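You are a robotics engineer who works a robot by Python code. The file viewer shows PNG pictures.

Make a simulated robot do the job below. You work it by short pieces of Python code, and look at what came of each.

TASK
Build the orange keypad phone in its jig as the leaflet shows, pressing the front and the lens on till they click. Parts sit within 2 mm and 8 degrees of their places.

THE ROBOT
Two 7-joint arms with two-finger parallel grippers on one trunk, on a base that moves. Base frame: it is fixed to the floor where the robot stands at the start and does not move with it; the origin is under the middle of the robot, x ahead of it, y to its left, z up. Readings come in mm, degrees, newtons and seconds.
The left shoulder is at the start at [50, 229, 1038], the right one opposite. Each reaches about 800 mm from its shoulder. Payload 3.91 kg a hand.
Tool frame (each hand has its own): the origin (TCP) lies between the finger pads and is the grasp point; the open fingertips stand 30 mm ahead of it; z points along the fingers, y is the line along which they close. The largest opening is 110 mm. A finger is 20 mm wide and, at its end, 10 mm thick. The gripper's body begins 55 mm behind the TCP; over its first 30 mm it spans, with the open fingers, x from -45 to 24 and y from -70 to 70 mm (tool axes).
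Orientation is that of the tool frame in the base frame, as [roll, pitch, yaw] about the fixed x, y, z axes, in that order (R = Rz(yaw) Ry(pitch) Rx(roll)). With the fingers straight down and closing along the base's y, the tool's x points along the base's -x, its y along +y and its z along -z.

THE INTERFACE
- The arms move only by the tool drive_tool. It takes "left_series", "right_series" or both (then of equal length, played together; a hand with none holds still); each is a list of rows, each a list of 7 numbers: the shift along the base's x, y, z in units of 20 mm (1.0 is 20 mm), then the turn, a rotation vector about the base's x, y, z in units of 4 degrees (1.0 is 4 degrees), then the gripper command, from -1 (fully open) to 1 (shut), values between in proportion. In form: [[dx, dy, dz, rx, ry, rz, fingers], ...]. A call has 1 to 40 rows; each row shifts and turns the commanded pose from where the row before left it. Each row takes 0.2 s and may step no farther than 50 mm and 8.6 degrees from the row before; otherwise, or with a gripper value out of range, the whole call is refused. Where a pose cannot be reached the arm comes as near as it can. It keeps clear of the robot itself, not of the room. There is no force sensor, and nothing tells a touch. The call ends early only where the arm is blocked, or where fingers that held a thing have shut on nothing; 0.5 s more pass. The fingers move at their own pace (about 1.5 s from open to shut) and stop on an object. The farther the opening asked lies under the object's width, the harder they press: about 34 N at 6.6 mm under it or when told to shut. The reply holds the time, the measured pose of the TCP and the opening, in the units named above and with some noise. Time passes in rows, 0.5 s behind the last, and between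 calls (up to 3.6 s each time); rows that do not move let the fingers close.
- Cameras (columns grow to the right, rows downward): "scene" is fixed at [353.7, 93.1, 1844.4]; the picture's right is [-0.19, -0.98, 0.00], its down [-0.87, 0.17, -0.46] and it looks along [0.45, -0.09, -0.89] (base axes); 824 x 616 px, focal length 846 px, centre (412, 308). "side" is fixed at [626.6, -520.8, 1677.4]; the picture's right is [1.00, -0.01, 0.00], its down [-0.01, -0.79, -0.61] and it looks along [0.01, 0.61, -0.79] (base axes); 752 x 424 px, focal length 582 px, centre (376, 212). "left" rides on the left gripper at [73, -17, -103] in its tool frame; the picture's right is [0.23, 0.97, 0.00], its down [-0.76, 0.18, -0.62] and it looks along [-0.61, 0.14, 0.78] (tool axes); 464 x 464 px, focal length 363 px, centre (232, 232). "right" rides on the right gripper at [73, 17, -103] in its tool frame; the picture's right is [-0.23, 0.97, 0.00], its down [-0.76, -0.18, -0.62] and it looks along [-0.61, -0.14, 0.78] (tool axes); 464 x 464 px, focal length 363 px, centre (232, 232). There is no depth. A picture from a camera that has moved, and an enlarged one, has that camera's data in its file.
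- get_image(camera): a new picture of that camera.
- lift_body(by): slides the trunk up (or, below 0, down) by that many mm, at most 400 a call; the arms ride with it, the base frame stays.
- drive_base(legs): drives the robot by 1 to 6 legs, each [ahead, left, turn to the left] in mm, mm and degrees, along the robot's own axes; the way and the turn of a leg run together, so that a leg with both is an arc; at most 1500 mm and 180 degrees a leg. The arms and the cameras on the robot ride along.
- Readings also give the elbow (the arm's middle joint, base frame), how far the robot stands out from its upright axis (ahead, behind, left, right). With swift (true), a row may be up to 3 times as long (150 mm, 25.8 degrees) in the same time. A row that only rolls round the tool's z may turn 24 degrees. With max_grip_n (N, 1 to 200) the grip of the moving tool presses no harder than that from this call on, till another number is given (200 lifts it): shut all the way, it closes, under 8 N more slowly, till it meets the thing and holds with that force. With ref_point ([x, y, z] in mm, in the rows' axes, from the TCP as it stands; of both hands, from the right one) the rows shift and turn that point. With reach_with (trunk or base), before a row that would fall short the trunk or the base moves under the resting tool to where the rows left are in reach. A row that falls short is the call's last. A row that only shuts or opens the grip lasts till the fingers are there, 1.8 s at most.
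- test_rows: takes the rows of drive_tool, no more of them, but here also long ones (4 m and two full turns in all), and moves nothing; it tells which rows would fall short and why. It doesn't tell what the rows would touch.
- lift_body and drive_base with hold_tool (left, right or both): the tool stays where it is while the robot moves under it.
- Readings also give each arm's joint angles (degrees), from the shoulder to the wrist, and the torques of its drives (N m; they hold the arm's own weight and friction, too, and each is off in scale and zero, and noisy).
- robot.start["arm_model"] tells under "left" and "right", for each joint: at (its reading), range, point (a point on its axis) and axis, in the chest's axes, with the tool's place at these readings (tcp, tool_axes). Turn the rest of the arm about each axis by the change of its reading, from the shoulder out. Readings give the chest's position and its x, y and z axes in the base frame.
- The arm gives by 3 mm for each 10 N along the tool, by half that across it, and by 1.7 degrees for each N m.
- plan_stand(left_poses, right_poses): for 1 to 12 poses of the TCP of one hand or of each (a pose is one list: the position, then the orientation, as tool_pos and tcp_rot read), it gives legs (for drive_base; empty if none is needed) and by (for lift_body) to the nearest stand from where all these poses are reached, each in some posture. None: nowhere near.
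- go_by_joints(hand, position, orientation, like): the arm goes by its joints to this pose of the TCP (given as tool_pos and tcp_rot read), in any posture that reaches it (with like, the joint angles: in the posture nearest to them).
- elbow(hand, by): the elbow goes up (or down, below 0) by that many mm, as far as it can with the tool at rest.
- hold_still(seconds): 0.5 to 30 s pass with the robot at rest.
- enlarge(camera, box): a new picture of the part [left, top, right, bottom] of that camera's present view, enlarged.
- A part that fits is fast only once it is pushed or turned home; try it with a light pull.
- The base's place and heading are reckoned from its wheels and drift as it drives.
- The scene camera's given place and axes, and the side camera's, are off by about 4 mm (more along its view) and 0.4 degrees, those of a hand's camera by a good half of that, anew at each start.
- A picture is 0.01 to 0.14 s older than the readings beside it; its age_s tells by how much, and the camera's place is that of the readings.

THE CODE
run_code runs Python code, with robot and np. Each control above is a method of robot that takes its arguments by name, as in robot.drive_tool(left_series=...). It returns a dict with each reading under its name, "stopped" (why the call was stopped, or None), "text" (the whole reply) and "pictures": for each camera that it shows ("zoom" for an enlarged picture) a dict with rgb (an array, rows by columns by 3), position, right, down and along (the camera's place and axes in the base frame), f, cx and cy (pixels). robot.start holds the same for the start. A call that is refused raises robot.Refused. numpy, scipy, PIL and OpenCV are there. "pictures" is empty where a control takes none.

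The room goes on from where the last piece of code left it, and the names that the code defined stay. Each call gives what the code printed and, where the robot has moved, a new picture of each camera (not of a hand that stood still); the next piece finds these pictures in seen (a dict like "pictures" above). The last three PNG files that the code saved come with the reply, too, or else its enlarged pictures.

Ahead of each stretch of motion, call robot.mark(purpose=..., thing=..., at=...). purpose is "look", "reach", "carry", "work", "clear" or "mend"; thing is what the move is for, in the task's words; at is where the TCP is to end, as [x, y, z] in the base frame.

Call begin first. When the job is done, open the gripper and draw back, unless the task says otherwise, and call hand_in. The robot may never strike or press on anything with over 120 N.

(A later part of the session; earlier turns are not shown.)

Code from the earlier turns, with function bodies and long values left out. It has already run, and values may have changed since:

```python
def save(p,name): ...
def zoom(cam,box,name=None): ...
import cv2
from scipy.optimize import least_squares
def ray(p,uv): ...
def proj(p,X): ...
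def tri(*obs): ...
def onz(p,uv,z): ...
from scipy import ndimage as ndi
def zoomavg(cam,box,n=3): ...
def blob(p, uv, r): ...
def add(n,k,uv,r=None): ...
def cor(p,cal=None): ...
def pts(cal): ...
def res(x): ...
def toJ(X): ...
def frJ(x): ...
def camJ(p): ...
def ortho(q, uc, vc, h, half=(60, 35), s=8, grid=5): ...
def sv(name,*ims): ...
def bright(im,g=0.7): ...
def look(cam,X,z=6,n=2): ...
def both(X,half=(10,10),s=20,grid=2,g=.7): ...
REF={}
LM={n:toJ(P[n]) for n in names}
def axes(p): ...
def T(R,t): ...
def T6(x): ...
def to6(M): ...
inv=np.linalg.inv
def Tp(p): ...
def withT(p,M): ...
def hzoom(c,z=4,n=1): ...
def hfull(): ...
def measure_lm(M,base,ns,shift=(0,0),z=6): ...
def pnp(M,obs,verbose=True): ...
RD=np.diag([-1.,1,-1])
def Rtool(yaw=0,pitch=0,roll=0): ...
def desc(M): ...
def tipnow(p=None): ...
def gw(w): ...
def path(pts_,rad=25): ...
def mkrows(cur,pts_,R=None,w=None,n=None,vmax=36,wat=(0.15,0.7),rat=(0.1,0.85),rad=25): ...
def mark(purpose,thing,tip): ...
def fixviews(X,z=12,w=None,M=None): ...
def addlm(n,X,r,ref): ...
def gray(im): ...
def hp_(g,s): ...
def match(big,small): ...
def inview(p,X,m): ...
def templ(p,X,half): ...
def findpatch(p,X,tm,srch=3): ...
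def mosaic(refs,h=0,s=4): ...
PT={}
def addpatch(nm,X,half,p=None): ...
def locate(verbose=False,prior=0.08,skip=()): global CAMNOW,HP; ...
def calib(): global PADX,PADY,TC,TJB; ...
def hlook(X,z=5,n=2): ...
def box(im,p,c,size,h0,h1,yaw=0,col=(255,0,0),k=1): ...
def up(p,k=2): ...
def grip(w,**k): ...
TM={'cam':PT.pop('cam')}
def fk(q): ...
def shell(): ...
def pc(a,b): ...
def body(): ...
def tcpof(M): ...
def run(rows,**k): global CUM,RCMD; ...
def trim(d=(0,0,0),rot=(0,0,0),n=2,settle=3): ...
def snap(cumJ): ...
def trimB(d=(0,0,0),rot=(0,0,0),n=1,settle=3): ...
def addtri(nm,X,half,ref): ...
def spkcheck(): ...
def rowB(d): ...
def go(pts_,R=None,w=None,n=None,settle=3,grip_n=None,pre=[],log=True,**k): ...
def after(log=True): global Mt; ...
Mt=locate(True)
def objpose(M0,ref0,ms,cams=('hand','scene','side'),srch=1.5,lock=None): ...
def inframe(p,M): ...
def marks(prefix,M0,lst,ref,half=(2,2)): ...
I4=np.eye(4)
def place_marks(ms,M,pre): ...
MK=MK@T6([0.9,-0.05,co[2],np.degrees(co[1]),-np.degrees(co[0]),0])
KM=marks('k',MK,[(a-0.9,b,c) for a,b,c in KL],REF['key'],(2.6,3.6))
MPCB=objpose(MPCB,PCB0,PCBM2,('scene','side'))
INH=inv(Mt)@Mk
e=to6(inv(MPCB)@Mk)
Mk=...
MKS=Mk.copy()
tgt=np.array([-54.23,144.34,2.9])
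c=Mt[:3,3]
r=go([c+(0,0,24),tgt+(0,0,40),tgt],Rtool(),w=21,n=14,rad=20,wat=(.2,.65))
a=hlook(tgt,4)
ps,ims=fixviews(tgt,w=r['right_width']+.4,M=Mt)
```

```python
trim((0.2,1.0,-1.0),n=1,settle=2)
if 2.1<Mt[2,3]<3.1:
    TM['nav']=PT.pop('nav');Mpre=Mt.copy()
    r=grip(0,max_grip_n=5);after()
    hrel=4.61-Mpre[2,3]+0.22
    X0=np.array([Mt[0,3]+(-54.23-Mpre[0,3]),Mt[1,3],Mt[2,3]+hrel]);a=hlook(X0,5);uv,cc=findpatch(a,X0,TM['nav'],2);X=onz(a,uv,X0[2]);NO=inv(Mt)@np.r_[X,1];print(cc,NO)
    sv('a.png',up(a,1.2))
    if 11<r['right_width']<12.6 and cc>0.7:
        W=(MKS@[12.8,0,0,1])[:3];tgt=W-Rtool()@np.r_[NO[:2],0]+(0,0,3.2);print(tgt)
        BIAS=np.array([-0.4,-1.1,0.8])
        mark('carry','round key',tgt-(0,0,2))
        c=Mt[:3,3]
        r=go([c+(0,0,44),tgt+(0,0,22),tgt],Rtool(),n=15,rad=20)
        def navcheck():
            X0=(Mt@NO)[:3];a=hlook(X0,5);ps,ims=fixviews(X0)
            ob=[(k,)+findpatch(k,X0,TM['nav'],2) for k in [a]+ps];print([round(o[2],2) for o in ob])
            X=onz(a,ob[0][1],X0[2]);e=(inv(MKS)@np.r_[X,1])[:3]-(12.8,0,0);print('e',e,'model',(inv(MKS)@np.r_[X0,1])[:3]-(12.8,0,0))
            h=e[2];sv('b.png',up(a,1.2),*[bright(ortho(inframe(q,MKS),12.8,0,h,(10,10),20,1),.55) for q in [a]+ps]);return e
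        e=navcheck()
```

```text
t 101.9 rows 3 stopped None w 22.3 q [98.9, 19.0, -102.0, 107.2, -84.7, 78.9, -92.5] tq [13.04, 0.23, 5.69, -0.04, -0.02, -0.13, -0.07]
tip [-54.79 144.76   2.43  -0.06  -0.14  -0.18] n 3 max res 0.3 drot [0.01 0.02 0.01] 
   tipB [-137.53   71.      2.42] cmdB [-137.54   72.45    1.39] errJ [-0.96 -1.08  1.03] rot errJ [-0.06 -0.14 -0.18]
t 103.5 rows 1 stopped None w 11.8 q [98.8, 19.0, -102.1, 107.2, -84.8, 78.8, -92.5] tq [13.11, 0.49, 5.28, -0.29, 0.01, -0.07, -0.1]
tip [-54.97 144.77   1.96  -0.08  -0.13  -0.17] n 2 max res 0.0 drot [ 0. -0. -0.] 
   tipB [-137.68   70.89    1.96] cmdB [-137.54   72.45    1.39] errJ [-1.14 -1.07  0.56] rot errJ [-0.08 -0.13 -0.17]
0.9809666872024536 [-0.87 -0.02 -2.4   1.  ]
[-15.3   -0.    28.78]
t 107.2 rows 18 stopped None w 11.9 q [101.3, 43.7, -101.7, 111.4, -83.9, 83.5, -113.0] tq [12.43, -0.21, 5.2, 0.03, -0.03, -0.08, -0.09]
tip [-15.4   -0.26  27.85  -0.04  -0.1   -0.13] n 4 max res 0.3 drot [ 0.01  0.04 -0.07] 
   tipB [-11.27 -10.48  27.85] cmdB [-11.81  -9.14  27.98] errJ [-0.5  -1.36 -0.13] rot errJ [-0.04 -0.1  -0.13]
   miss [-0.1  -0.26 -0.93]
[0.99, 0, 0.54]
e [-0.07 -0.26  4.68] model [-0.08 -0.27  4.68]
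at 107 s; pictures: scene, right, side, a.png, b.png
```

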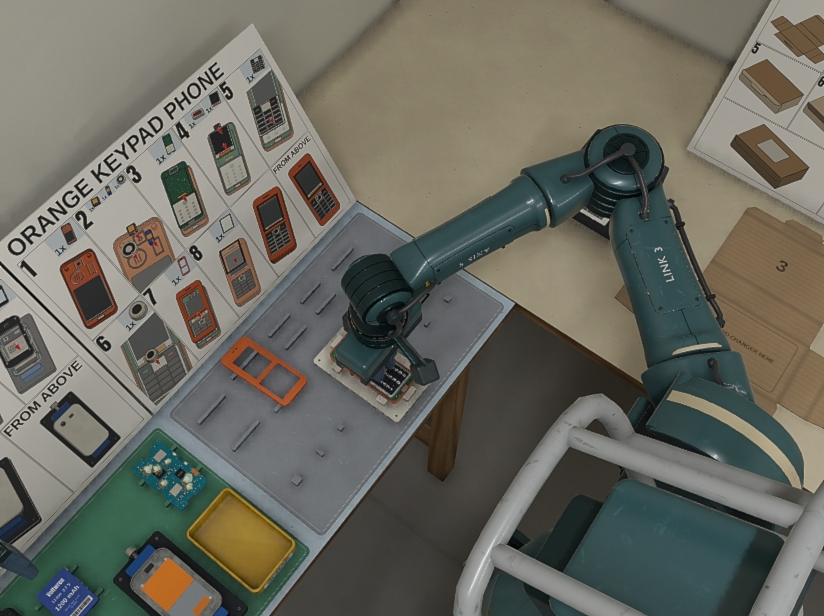

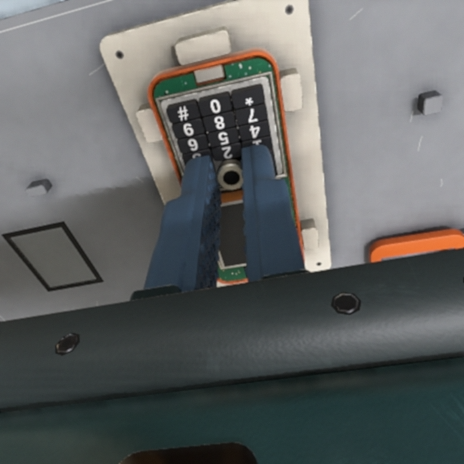

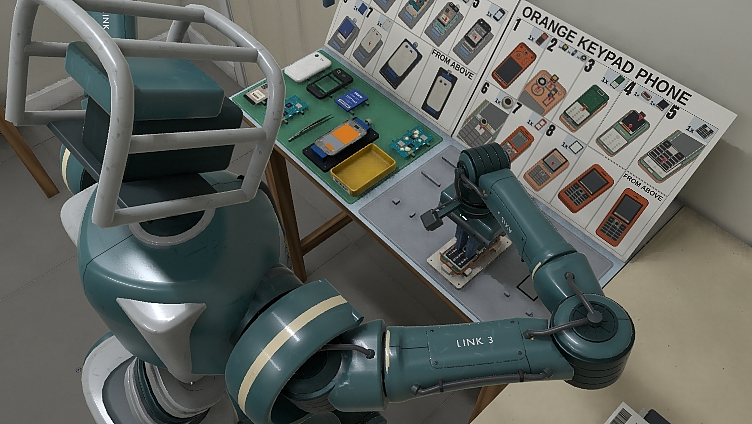

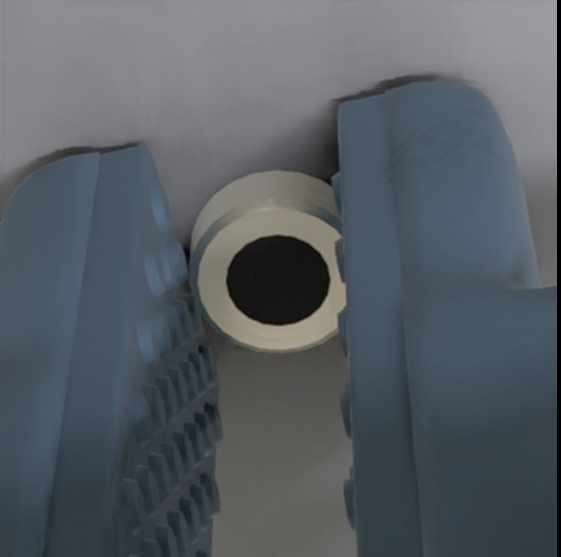

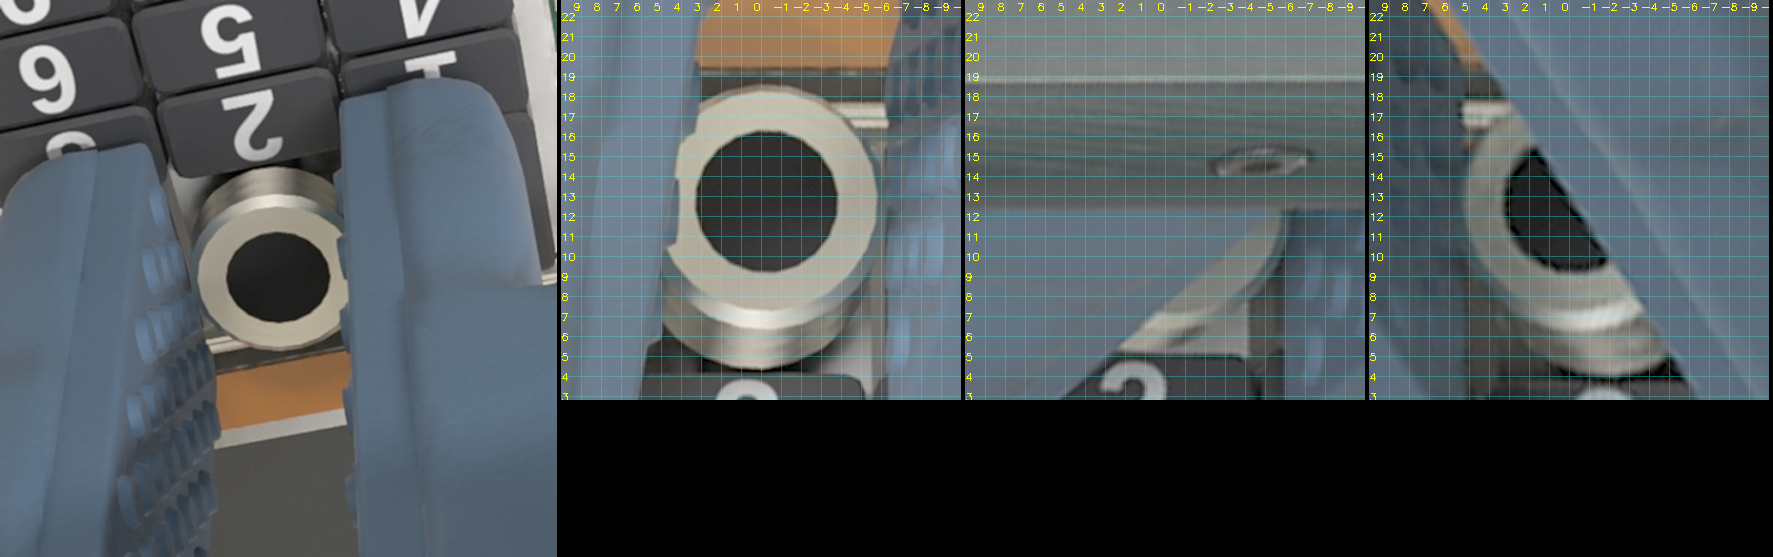

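```python
trim((0,0,-1.4),n=1,settle=2);e=navcheck()
if abs(e[0])<0.55 and abs(e[1])<0.9:
    mark('clear','round key',Mt[:3,3]);grip(18);after()
    X0=(MKS@[12.8,0,0.5,1])[:3];a=hlook(X0,5);ps,ims=fixviews(X0)
    sv('b.png',up(a,1.2),*[bright(ortho(inframe(q,MKS),12.8,0,0.5,(10,10),20,1),.55) for q in [a]+ps])
MF=T6([113.8,89.0,10.5,0,0,1.9])
sv('c.png',*[bright(ortho(inframe(p,MF),0,0,0,(61,29),10,5)) for p in REF['front']])
```

```text
t 107.9 rows 3 stopped None w 11.9 q [101.2, 43.7, -101.7, 111.4, -84.0, 83.4, -112.9] tq [12.24, -0.53, 5.38, 0.42, -0.06, -0.09, -0.08]
tip [-15.37  -0.32  26.87  -0.05  -0.18  -0.13] n 4 max res 0.3 drot [ 0.02  0.02 -0.02] 
   tipB [-11.22 -10.51  26.87] cmdB [-11.81  -9.14  26.58] errJ [-0.47 -1.41  0.29] rot errJ [-0.05 -0.18 -0.13]
[0.99, 0, 0.54]
e [-0.05 -0.31  3.69] model [-0.06 -0.32  3.69]
t 108.5 rows 1 stopped None w 17.5 q [101.2, 43.7, -101.7, 111.4, -84.0, 83.4, -112.9] tq [12.52, -0.6, 5.36, -0.22, 0.02, -0.1, -0.08]
tip [-15.41  -0.3   26.84  -0.06  -0.17  -0.12] n 4 max res 0.3 drot [ 0.01  0.02 -0.03] 
   tipB [-11.26 -10.53  26.85] cmdB [-11.81  -9.14  26.58] errJ [-0.51 -1.4   0.27] rot errJ [-0.06 -0.17 -0.12]
at 109 s; pictures: scene, right, side, b.png, c.png
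```

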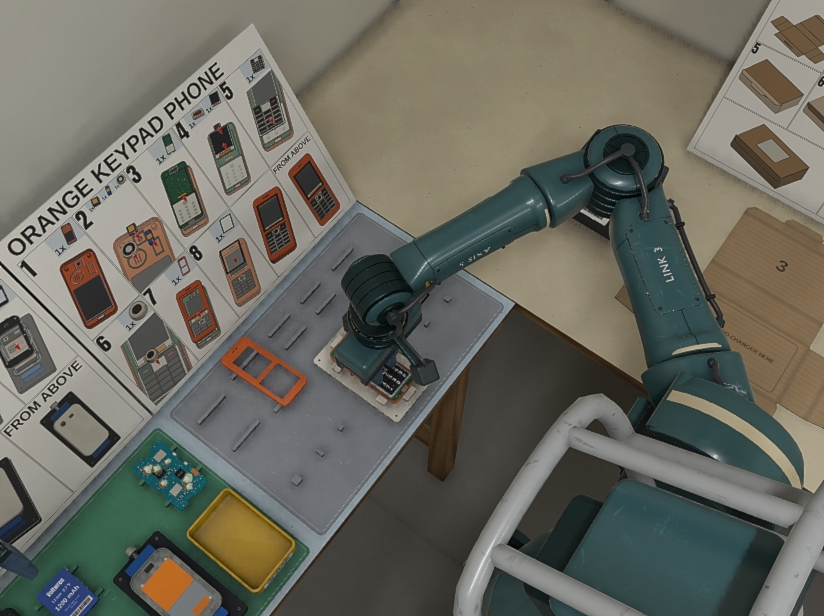

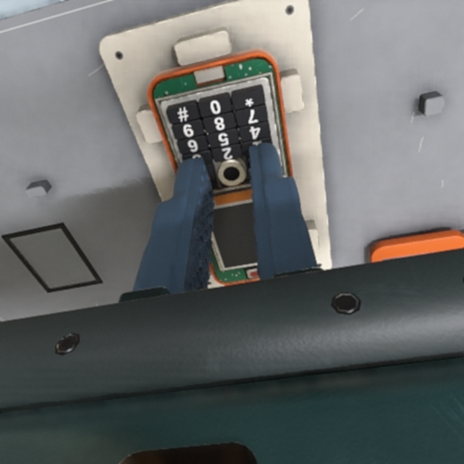

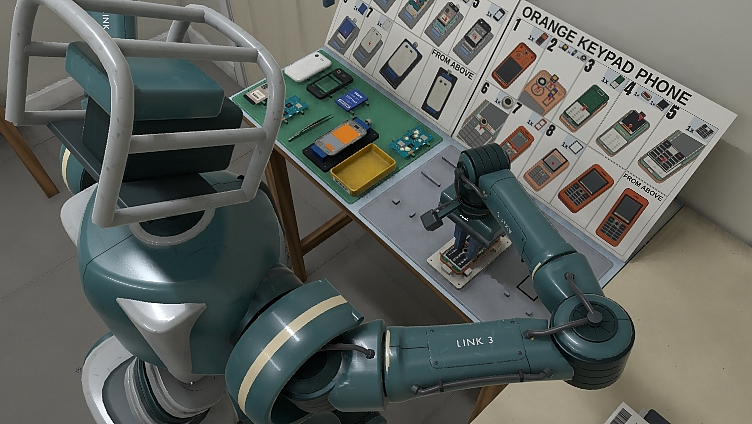

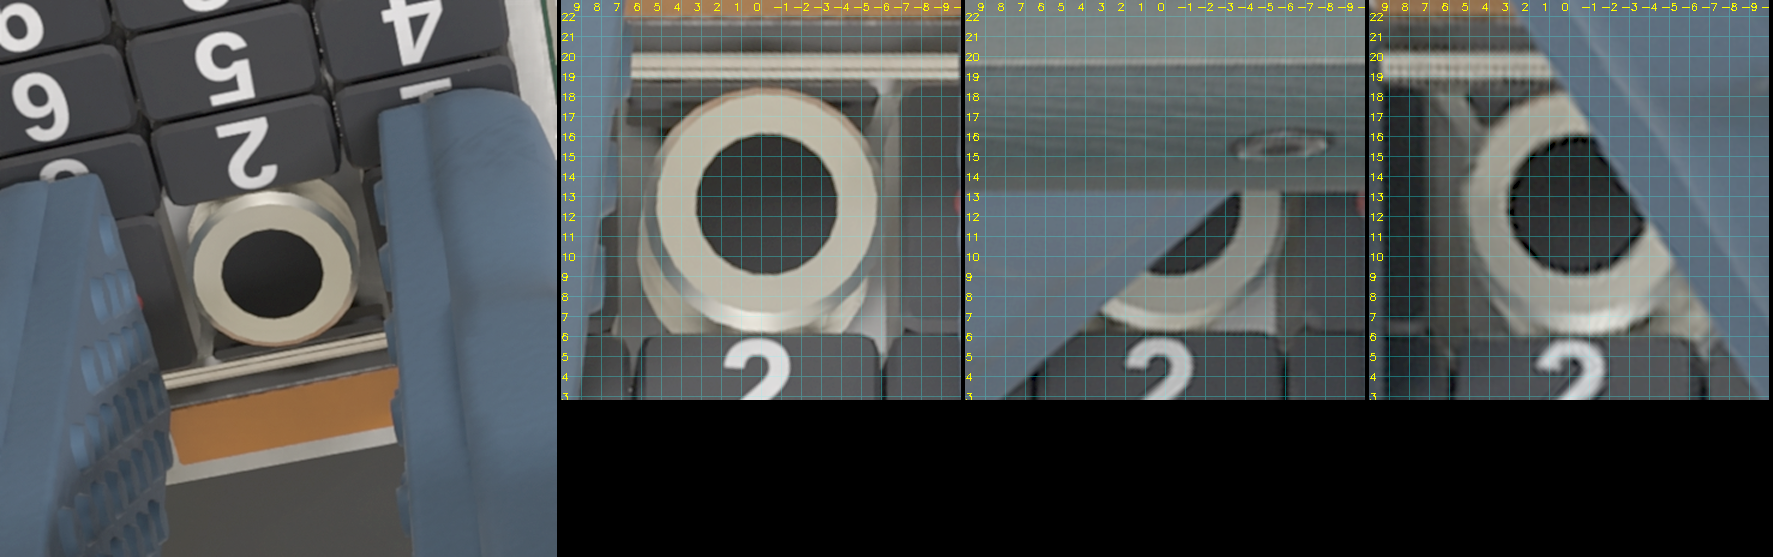

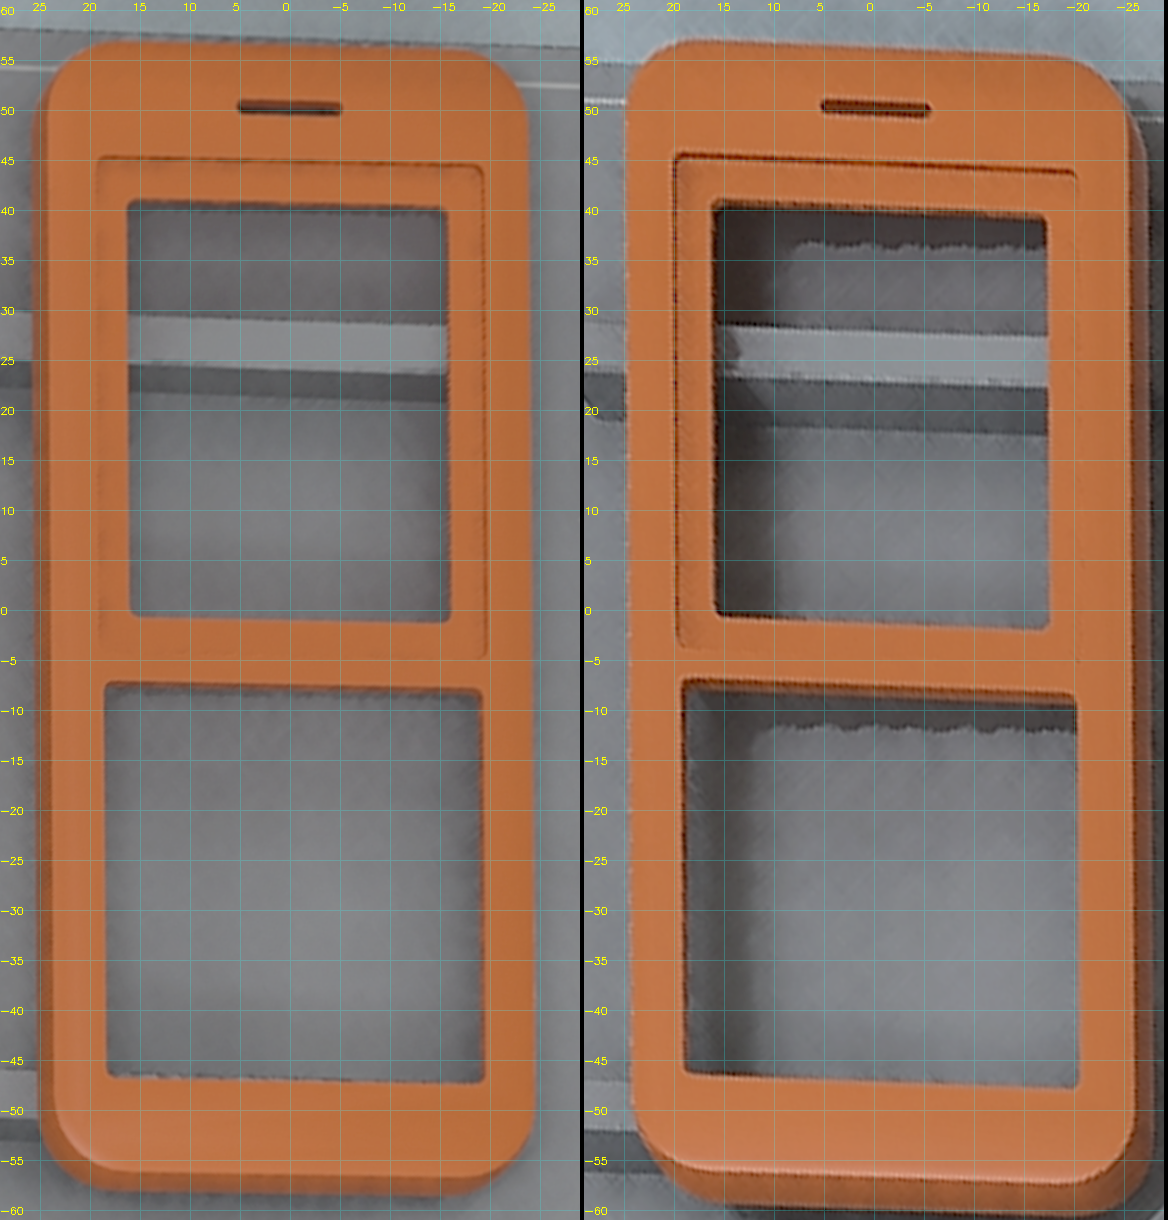

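```python
MF=T6([113.6,88.85,10.15,3.4,0,2.25])
def corners(ps_,M,pts_,h=0,half=5,s=26,g=.8):
    return [np.vstack([bright(ortho(inframe(p,M),u,v,h,(half,half),s,1),g) for p in ps_]) for u,v in pts_]
sv('a.png',*corners(REF['front'],MF,[(43,19),(43,-19),(-4,19),(-4,-19),(-47,21),(-47,-21)]))
sv('b.png',*corners(REF['front'],MF,[(53,4),(-55,0),(40,23),(40,-23),(-40,23),(-40,-23)]))
```

```text
at 109 s; pictures: a.png, b.png
```

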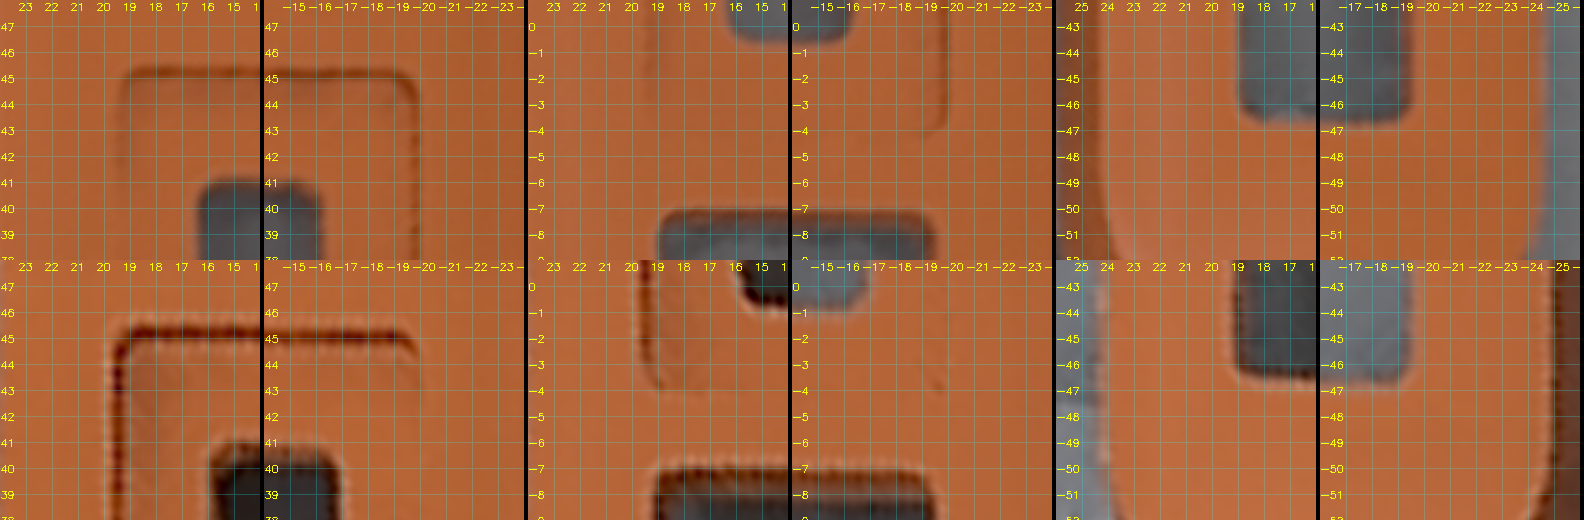

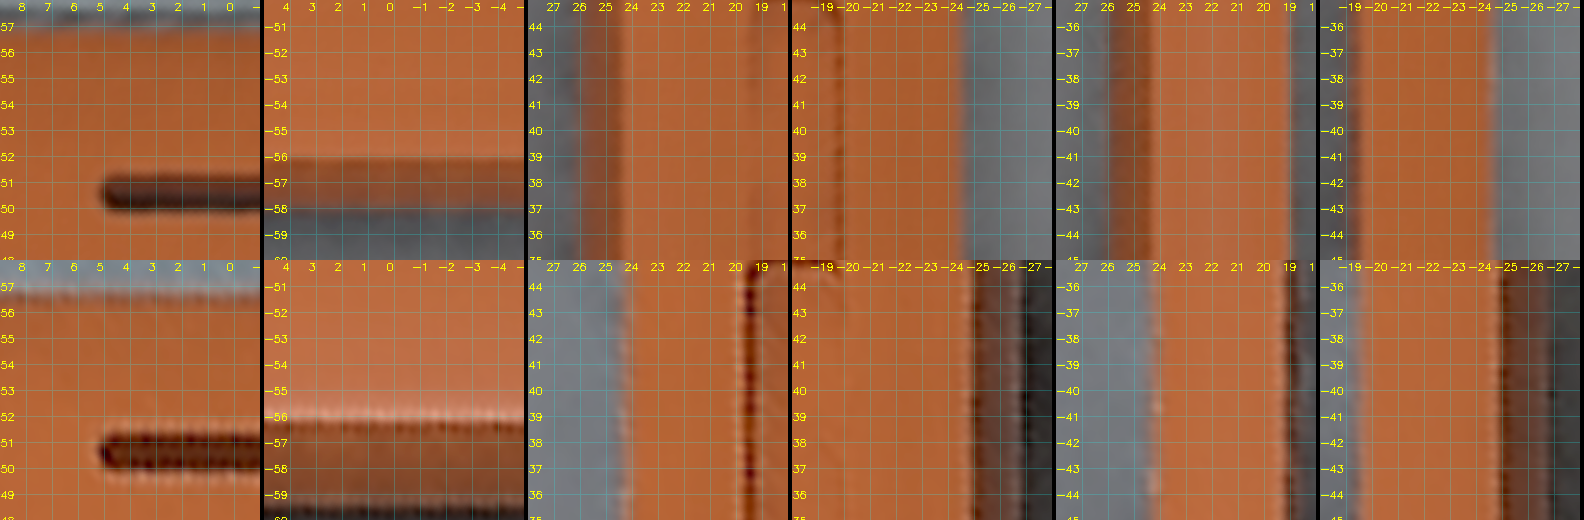

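```python
MF=MF@T6([0.45,-0.2,0,0.45,0,0])
FM=marks('f',MF,[(50.15,0,0)],REF['front'],(2,6))
addpatch('F0',(MF@np.r_[LM['f0'],1])[:3],(2,6),REF['front'][0])
BIAS=np.array([-0.6,-0.9,0.9])
tgt=(MF@[0,0,-3.1,1])[:3];via=(MF@[0,0,40,1])[:3]
mark('reach','front',tgt)
c=Mt[:3,3]
r=go([c+(0,0,23),via,tgt],MF[:3,:3]@RD,w=60,n=15,rad=20,wat=(.15,.65),rat=(.12,.8))
print('in front frame',desc(inv(MF)@Mt))
a=hlook(tgt,1.6);ps,ims=fixviews(tgt,z=7,w=r['right_width'],M=Mt);sv('b.png',up(a,1.3),ims[1])
PJ=[camJ(look(k,(0,0,20),z=6,n=3)) for k in('scene','side')]
sv('a.png',*[bright(ortho(p,0,0,20.4,(60,28),9,5)) for p in PJ])
```

```text
f0 [50.16 -0.    0.05] 0.03 0.99
t 112.2 rows 18 stopped None w 59.7 q [94.1, 18.9, -99.1, 70.8, -81.3, 80.8, -130.9] tq [16.65, 0.57, 5.36, 0.38, 0.02, -0.14, -0.08]
tip [114.14  89.25   6.3    3.99  -0.2    2.27] n 2 max res 0.2 drot [ 0.03  0.02 -0.09] 
   tipB [ 25.19 142.69   6.28] cmdB [ 25.22 143.42   6.13] errJ [-0.51 -0.52  0.15] rot errJ [ 0.14 -0.13  0.02]
   miss [ 0.09  0.38 -0.75]
in front frame [ 0.1   0.32 -3.87  0.14 -0.13  0.03]
at 112 s; pictures: scene, right, side, b.png, a.png
```

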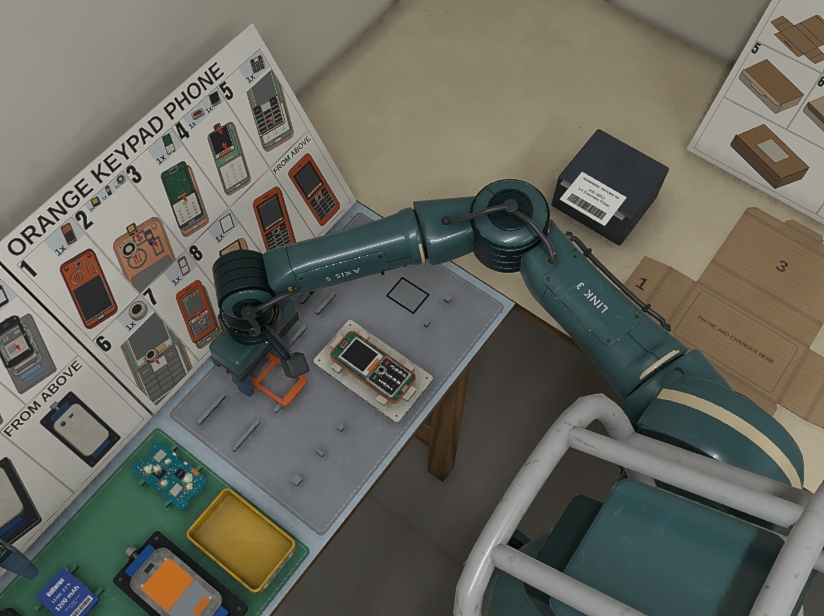

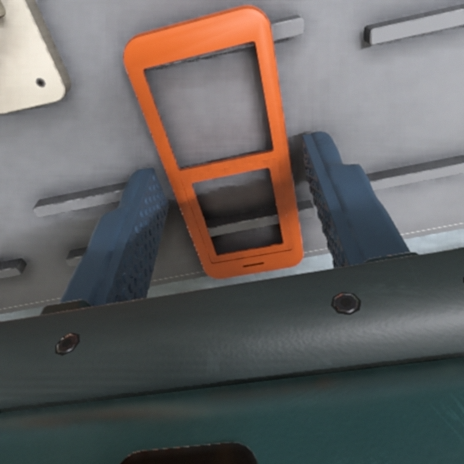

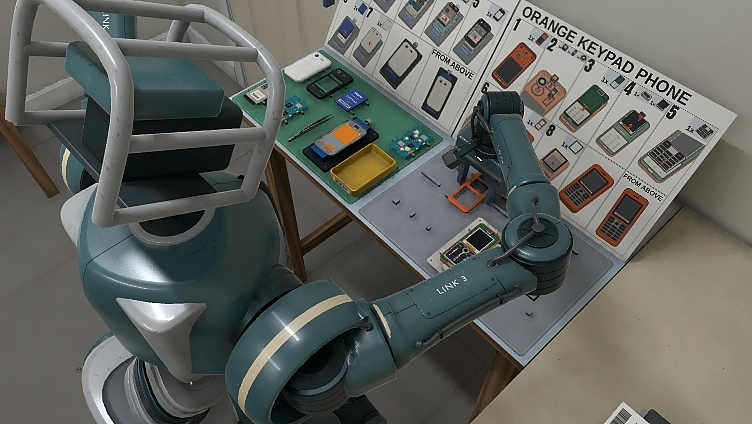

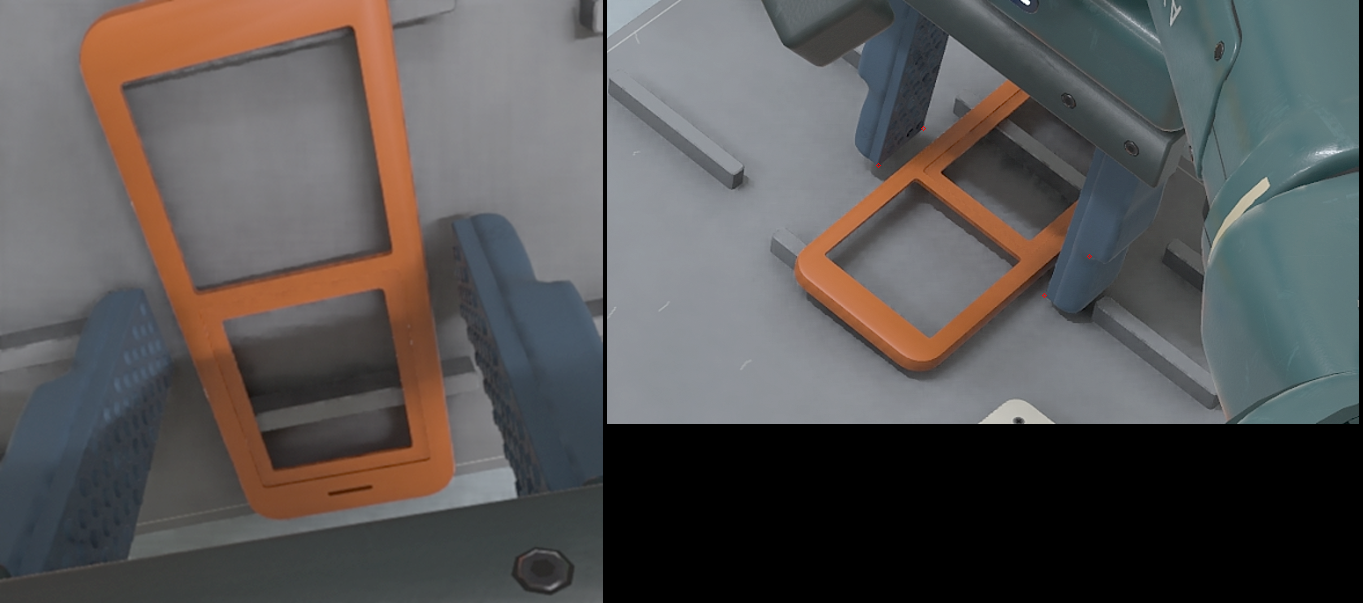

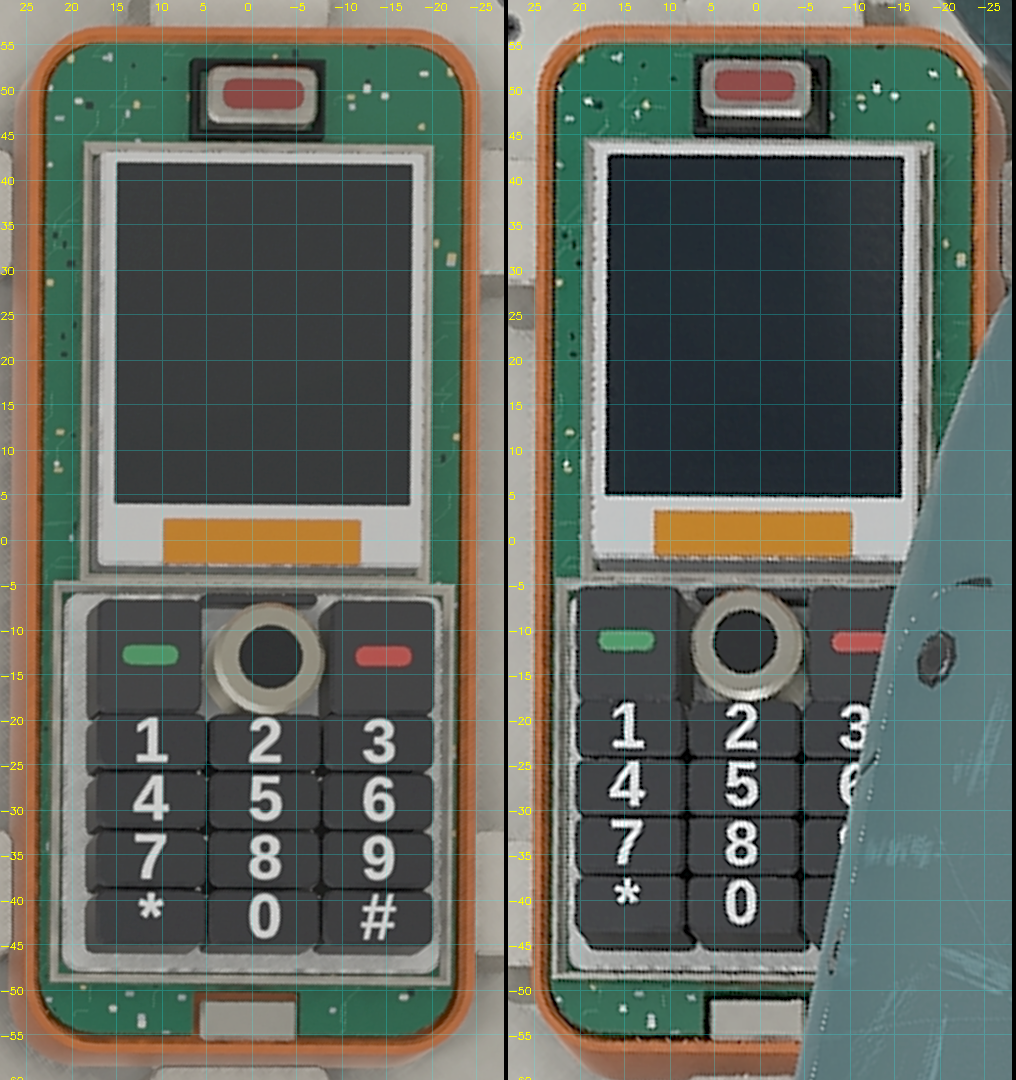

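```python
PT.pop('F0');Mpre=Mt.copy()
r=grip(0,max_grip_n=8);after()
INH=inv(Mpre)@MF@T6([0,0.32,0.15,0,0,0])
def orange(im):im=im.astype(float);return (im[...,0]-im[...,2])/(im.sum(2)+30)
def edgeobs(p,M,segs):
    # orange/non-orange edges of a part; seg = (point, normal toward the non-orange side)
    out=[];q=inframe(p,M);o=orange(p['rgb']).astype('f4')
    for X,nrm in segs:
        X=np.array(X,float);nrm=np.array(nrm,float);tg=np.cross([0,0,1],nrm)
        if not inview(q,X,3.5):continue
        s=np.arange(-1.6,1.61,0.05);P_=X+s[:,None,None]*nrm+np.linspace(-1.5,1.5,21)[None,:,None]*tg
        uv=(proj(q,P_)-.5).astype('f4');pr=cv2.remap(o,uv[...,0],uv[...,1],cv2.INTER_LINEAR).mean(1)
        g=-ndi.gaussian_filter1d(pr,2,order=1);i=g.argmax()
        if pr[:5].mean()-pr[-5:].mean()>0.2 and 3<i<len(s)-4:out.append((p,X,nrm,proj(q,X+s[i]*nrm)))
    return out
FSEG=[((-47.15,v,0),(1,0,0)) for v in(-15,0,15)]+[((u,19.25,0),(0,-1,0)) for u in(-43,-27,-11)]+[((u,-19.25,-1.3),(0,1,0)) for u in(-43,-27,-11)]+[((-7.5,v,-1.3),(-1,0,0)) for v in(-15,0,15)]
def frontpose(M0):
    ob=[]
    for sg in FSEG:ob+=edgeobs(hlook((M0@np.r_[sg[0],1])[:3],5,1),M0,[sg])
    X=(M0@np.r_[LM['f0'],1])[:3];a=hlook(X,6);uv,c=findpatch(inframe(a,M0),LM['f0'],TM['f0'],2)
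    def f(x):
        M=M0@T6(x);r=[(onz(inframe(p,M),u_,X_[2])-X_)@n_/0.05 for p,X_,n_,u_ in ob]
        return np.r_[r,(onz(inframe(a,M),uv,LM['f0'][2])-LM['f0'])[:2]/0.04,x/[1,1,1,1,1,1]]
    s=least_squares(f,np.zeros(6),loss='soft_l1');print(len(ob),round(c,2),s.fun.round(1));return M0@T6(s.x)
Mf=frontpose(Mt@INH);INH2=inv(Mt)@Mf
print(to6(T(RD,[0,0,0])@INH),to6(T(RD,[0,0,0])@INH2))
SHM2=['cTL','cTR','usb']
SSEG=[((u,sv_*23.4,19.8),(0,-sv_,0)) for u in(-40,0,40) for sv_ in(1,-1)]
sv('a.png',*corners(PJ,I4,[(54,12),(-55,-12),(20,23),(20,-23),(-25,23),(-25,-23)],h=20.4,half=4,s=32))
sv('b.png',*corners(REF['jig'],I4,[(54,12),(-55,-12),(20,23),(20,-23),(-25,23),(-25,-23)],h=20.4,half=4,s=32))
```

```text
t 113.4 rows 1 stopped None w 50.0 q [94.1, 18.9, -99.1, 70.8, -81.3, 80.8, -130.9] tq [16.4, -0.03, 5.33, -0.05, 0.0, -0.1, -0.07]
tip [114.22  89.02   6.36   4.02  -0.23   2.17] n 1 max res 0.0 drot [0. 0. 0.] 
   tipB [ 25.41 142.57   6.34] cmdB [ 25.22 143.42   6.13] errJ [-0.43 -0.76  0.22] rot errJ [ 0.18 -0.15 -0.08]
12 0.99 [ 0.1  1.5  2.8 -0.1 -1.1 -0.  -0.2 -0.5 -0.8  4.4  2.4  0.4  0.4  0.3  0.  -0.  -0.4 -0.4 -0.5 -0. ]
[-0.09  0.01  4.02 -0.14  0.13 -0.03] [-0.07 -0.04  3.66 -0.52 -0.32 -0.03]
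at 113 s; pictures: scene, right, side, a.png, b.png
```

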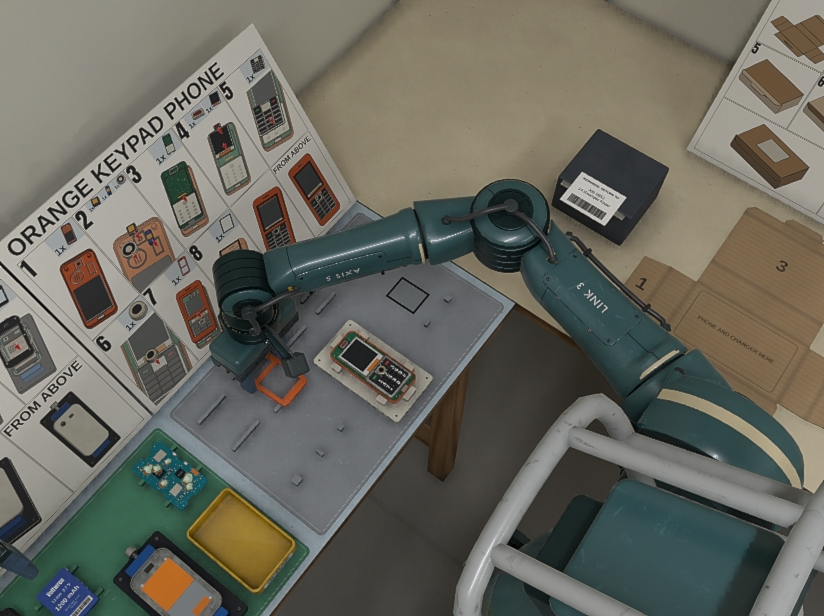

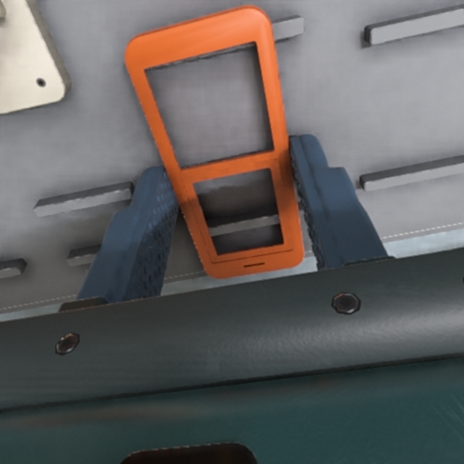

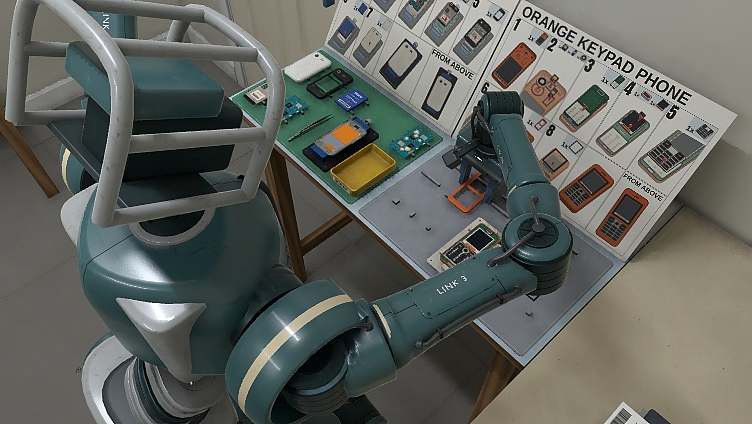

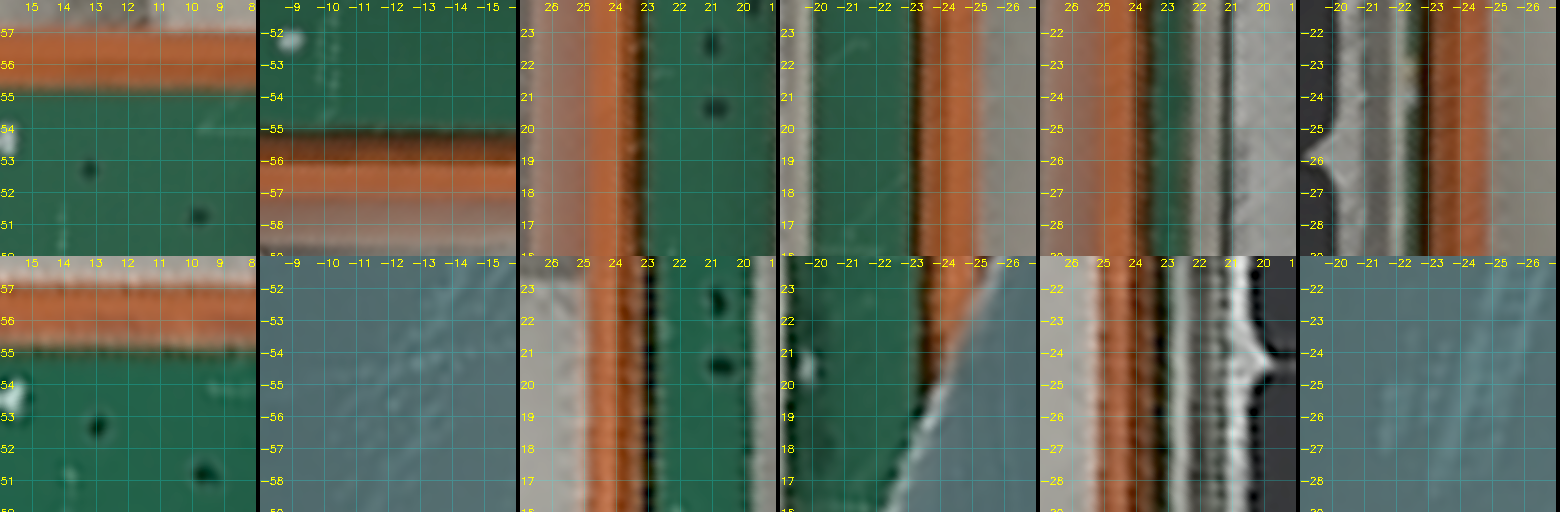

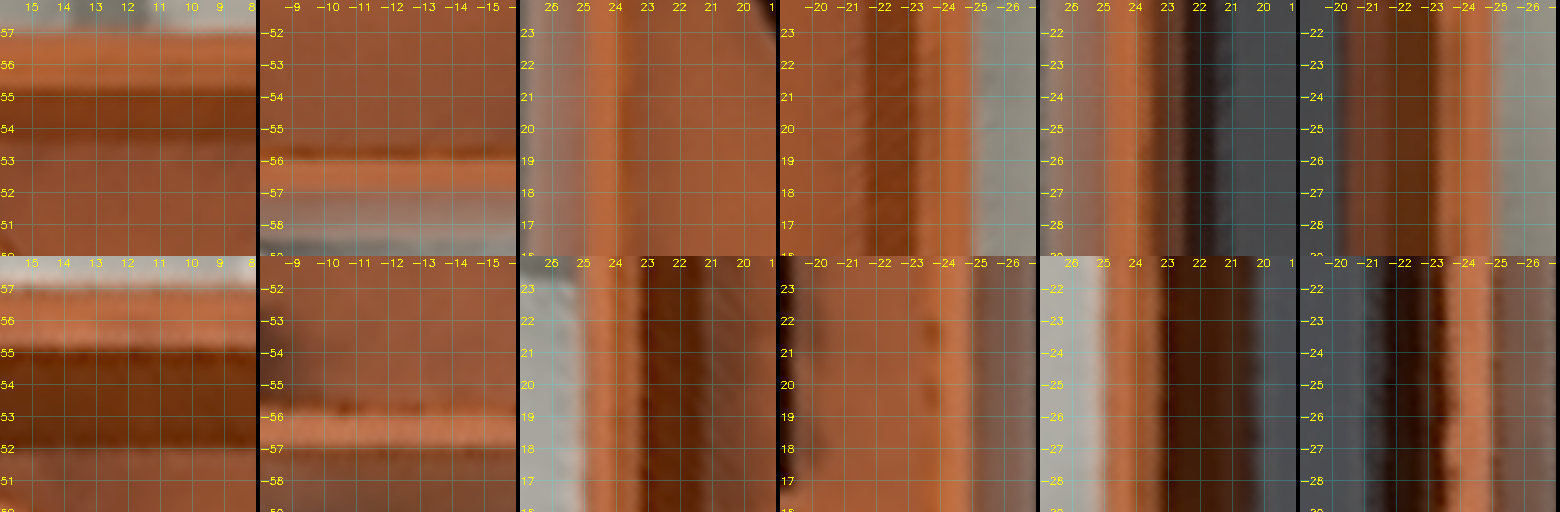

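```python
INH=T(RD,[0,0,0])@T6([-0.08,-0.02,3.8,-0.3,-0.1,-0.03]);Ms=T6([-0.05,-0.04,20.4,0,0,-0.45])
BIAS=np.array([-0.35,-1.0,0.45])
tgt=np.array([0.03,-0.02,24.3])
mark('carry','front',tgt-(0,0,3))
c=Mt[:3,3]
r=go([c+(0,-1,42),tgt+(0,0,25),tgt],Rtool(yaw=-0.42,roll=0.2),n=16,rad=20,rat=(.15,.8))
Mf=frontpose(Mt@INH);print('rel',to6(inv(Ms)@Mf),to6(inv(Ms)@Mt@INH))
a=hlook((-25,0,26),2);ps,ims=fixviews((0,0,24),z=6);sv('b.png',up(a,1.3),ims[1])
```

```text
t 117.3 rows 19 stopped None w 50.0 q [100.2, 42.5, -101.4, 107.8, -84.1, 83.2, -115.2] tq [13.04, -0.07, 5.62, 0.26, 0.0, -0.12, -0.1]
tip [-0.41  0.49 24.25  0.3   0.02 -0.26] n 5 max res 0.9 drot [0.08 0.02 0.04] 
   tipB [-0.63  0.09 24.25] cmdB [-0.37  0.99 23.85] errJ [-0.79 -0.49  0.4 ] rot errJ [0.1  0.02 0.16]
   miss [-0.44  0.51 -0.05]
12 0.99 [-0.2  1.6  2.5  0.3 -0.6 -0.6  0.6 -2.1 -1.7  1.9  8.5  0.1  0.3  0.4  0.1 -0.1 -0.2  0.2 -0.3  0. ]
rel [-0.39  0.41  7.4   0.24 -0.34  0.17] [-0.45  0.48  7.65 -0.   -0.08  0.16]
at 117 s; pictures: scene, right, side, b.png
```

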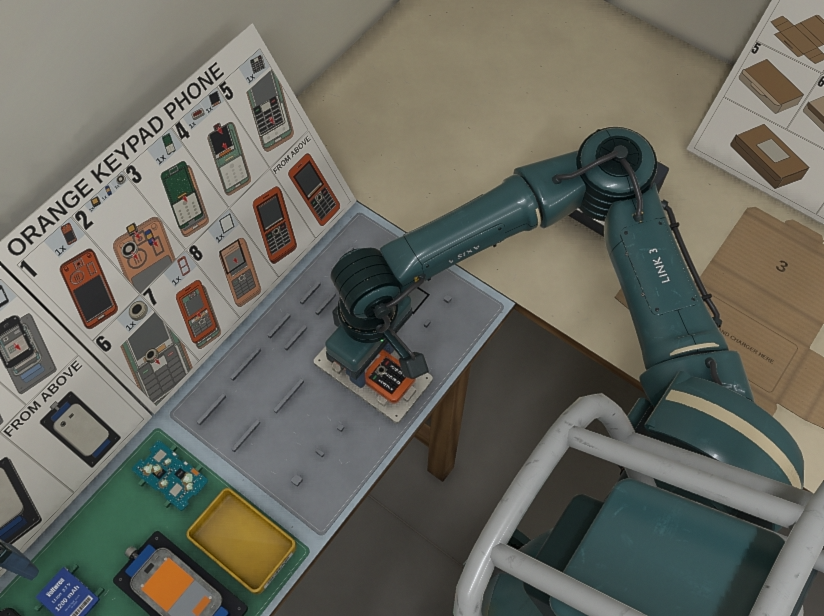

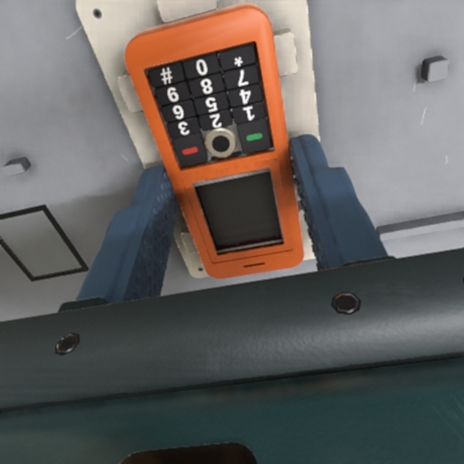

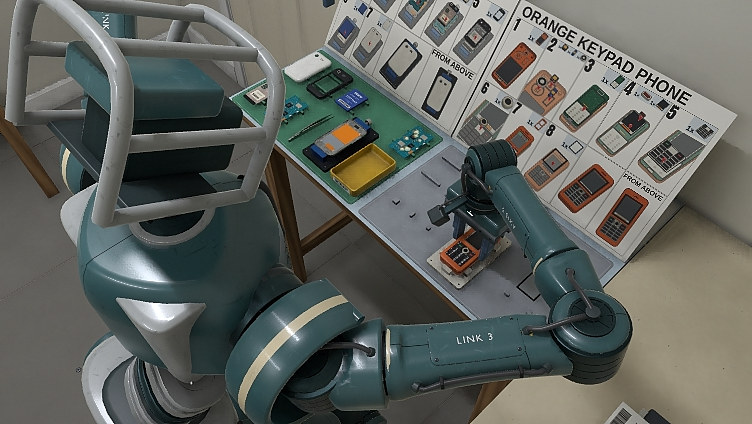

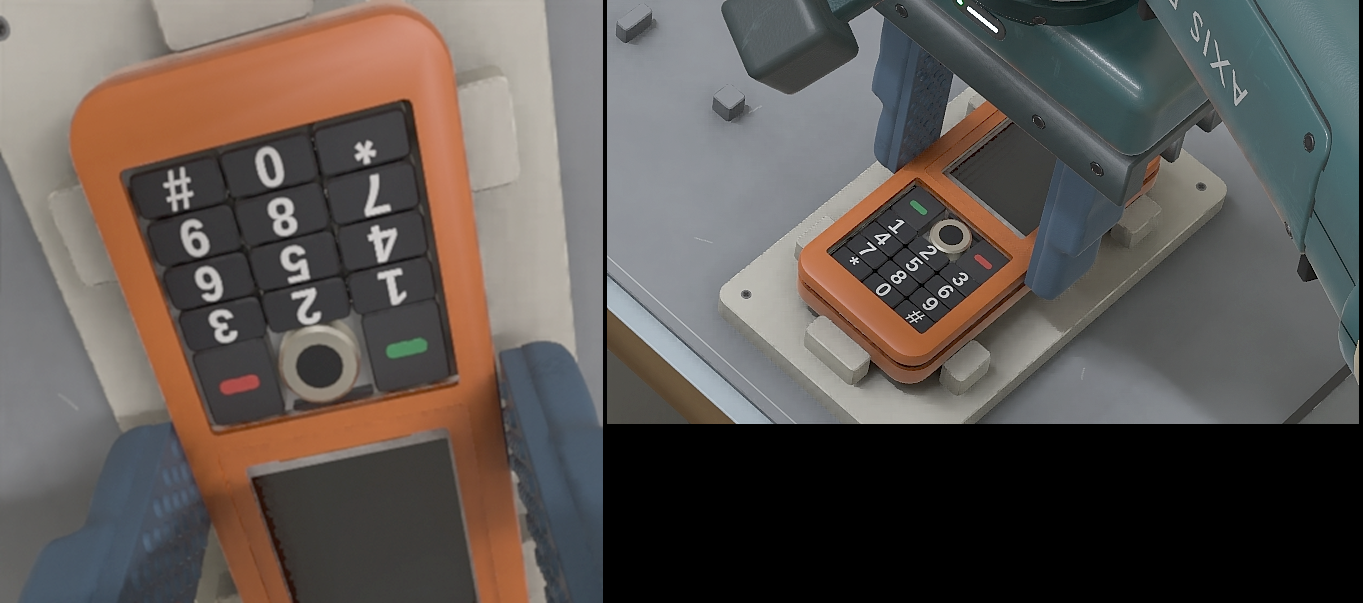

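```python
run([rowB((0.62,0,-0.6)),rowB((0,0,-1.2)),rowB((0,0,-0.8))]+[rowB((0,0,0))]*2);after()
Mf=frontpose(Mt@INH);print('rel',to6(inv(Ms)@Mf),to6(inv(Ms)@Mt@INH))
a=hlook((-25,0,26),2);ps,ims=fixviews((-30,0,22),z=10);sv('b.png',up(a,1.3),ims[1]);sv('a.png',ims[0])
```

```text
t 118.4 rows 5 stopped None w 50.0 q [101.0, 42.5, -102.7, 107.7, -83.7, 82.2, -115.4] tq [12.18, -1.11, 5.09, -0.23, -0.1, -0.02, -0.05]
tip [ 0.   -0.29 22.33  0.38 -0.   -0.26] n 4 max res 0.5 drot [ 0.07  0.09 -0.16] 
   tipB [ 0.2  -0.21 22.33] cmdB [ 0.25  0.99 21.25] errJ [-0.84 -0.86  1.08] rot errJ [ 0.18 -0.    0.16]
12 0.99 [ 0.2  1.9  4.6 -0.5 -0.4 -0.2  0.1 -1.9 -0.8  8.3 18.   0.7  0.4  0.4  0.2 -0.1 -0.8 -1.7 -0.7 -0. ]
rel [ 0.2  -0.37  4.94 -1.61 -0.8   0.16] [-0.03 -0.3   5.73  0.08 -0.1   0.16]
at 122 s; pictures: scene, side, b.png, a.png
```

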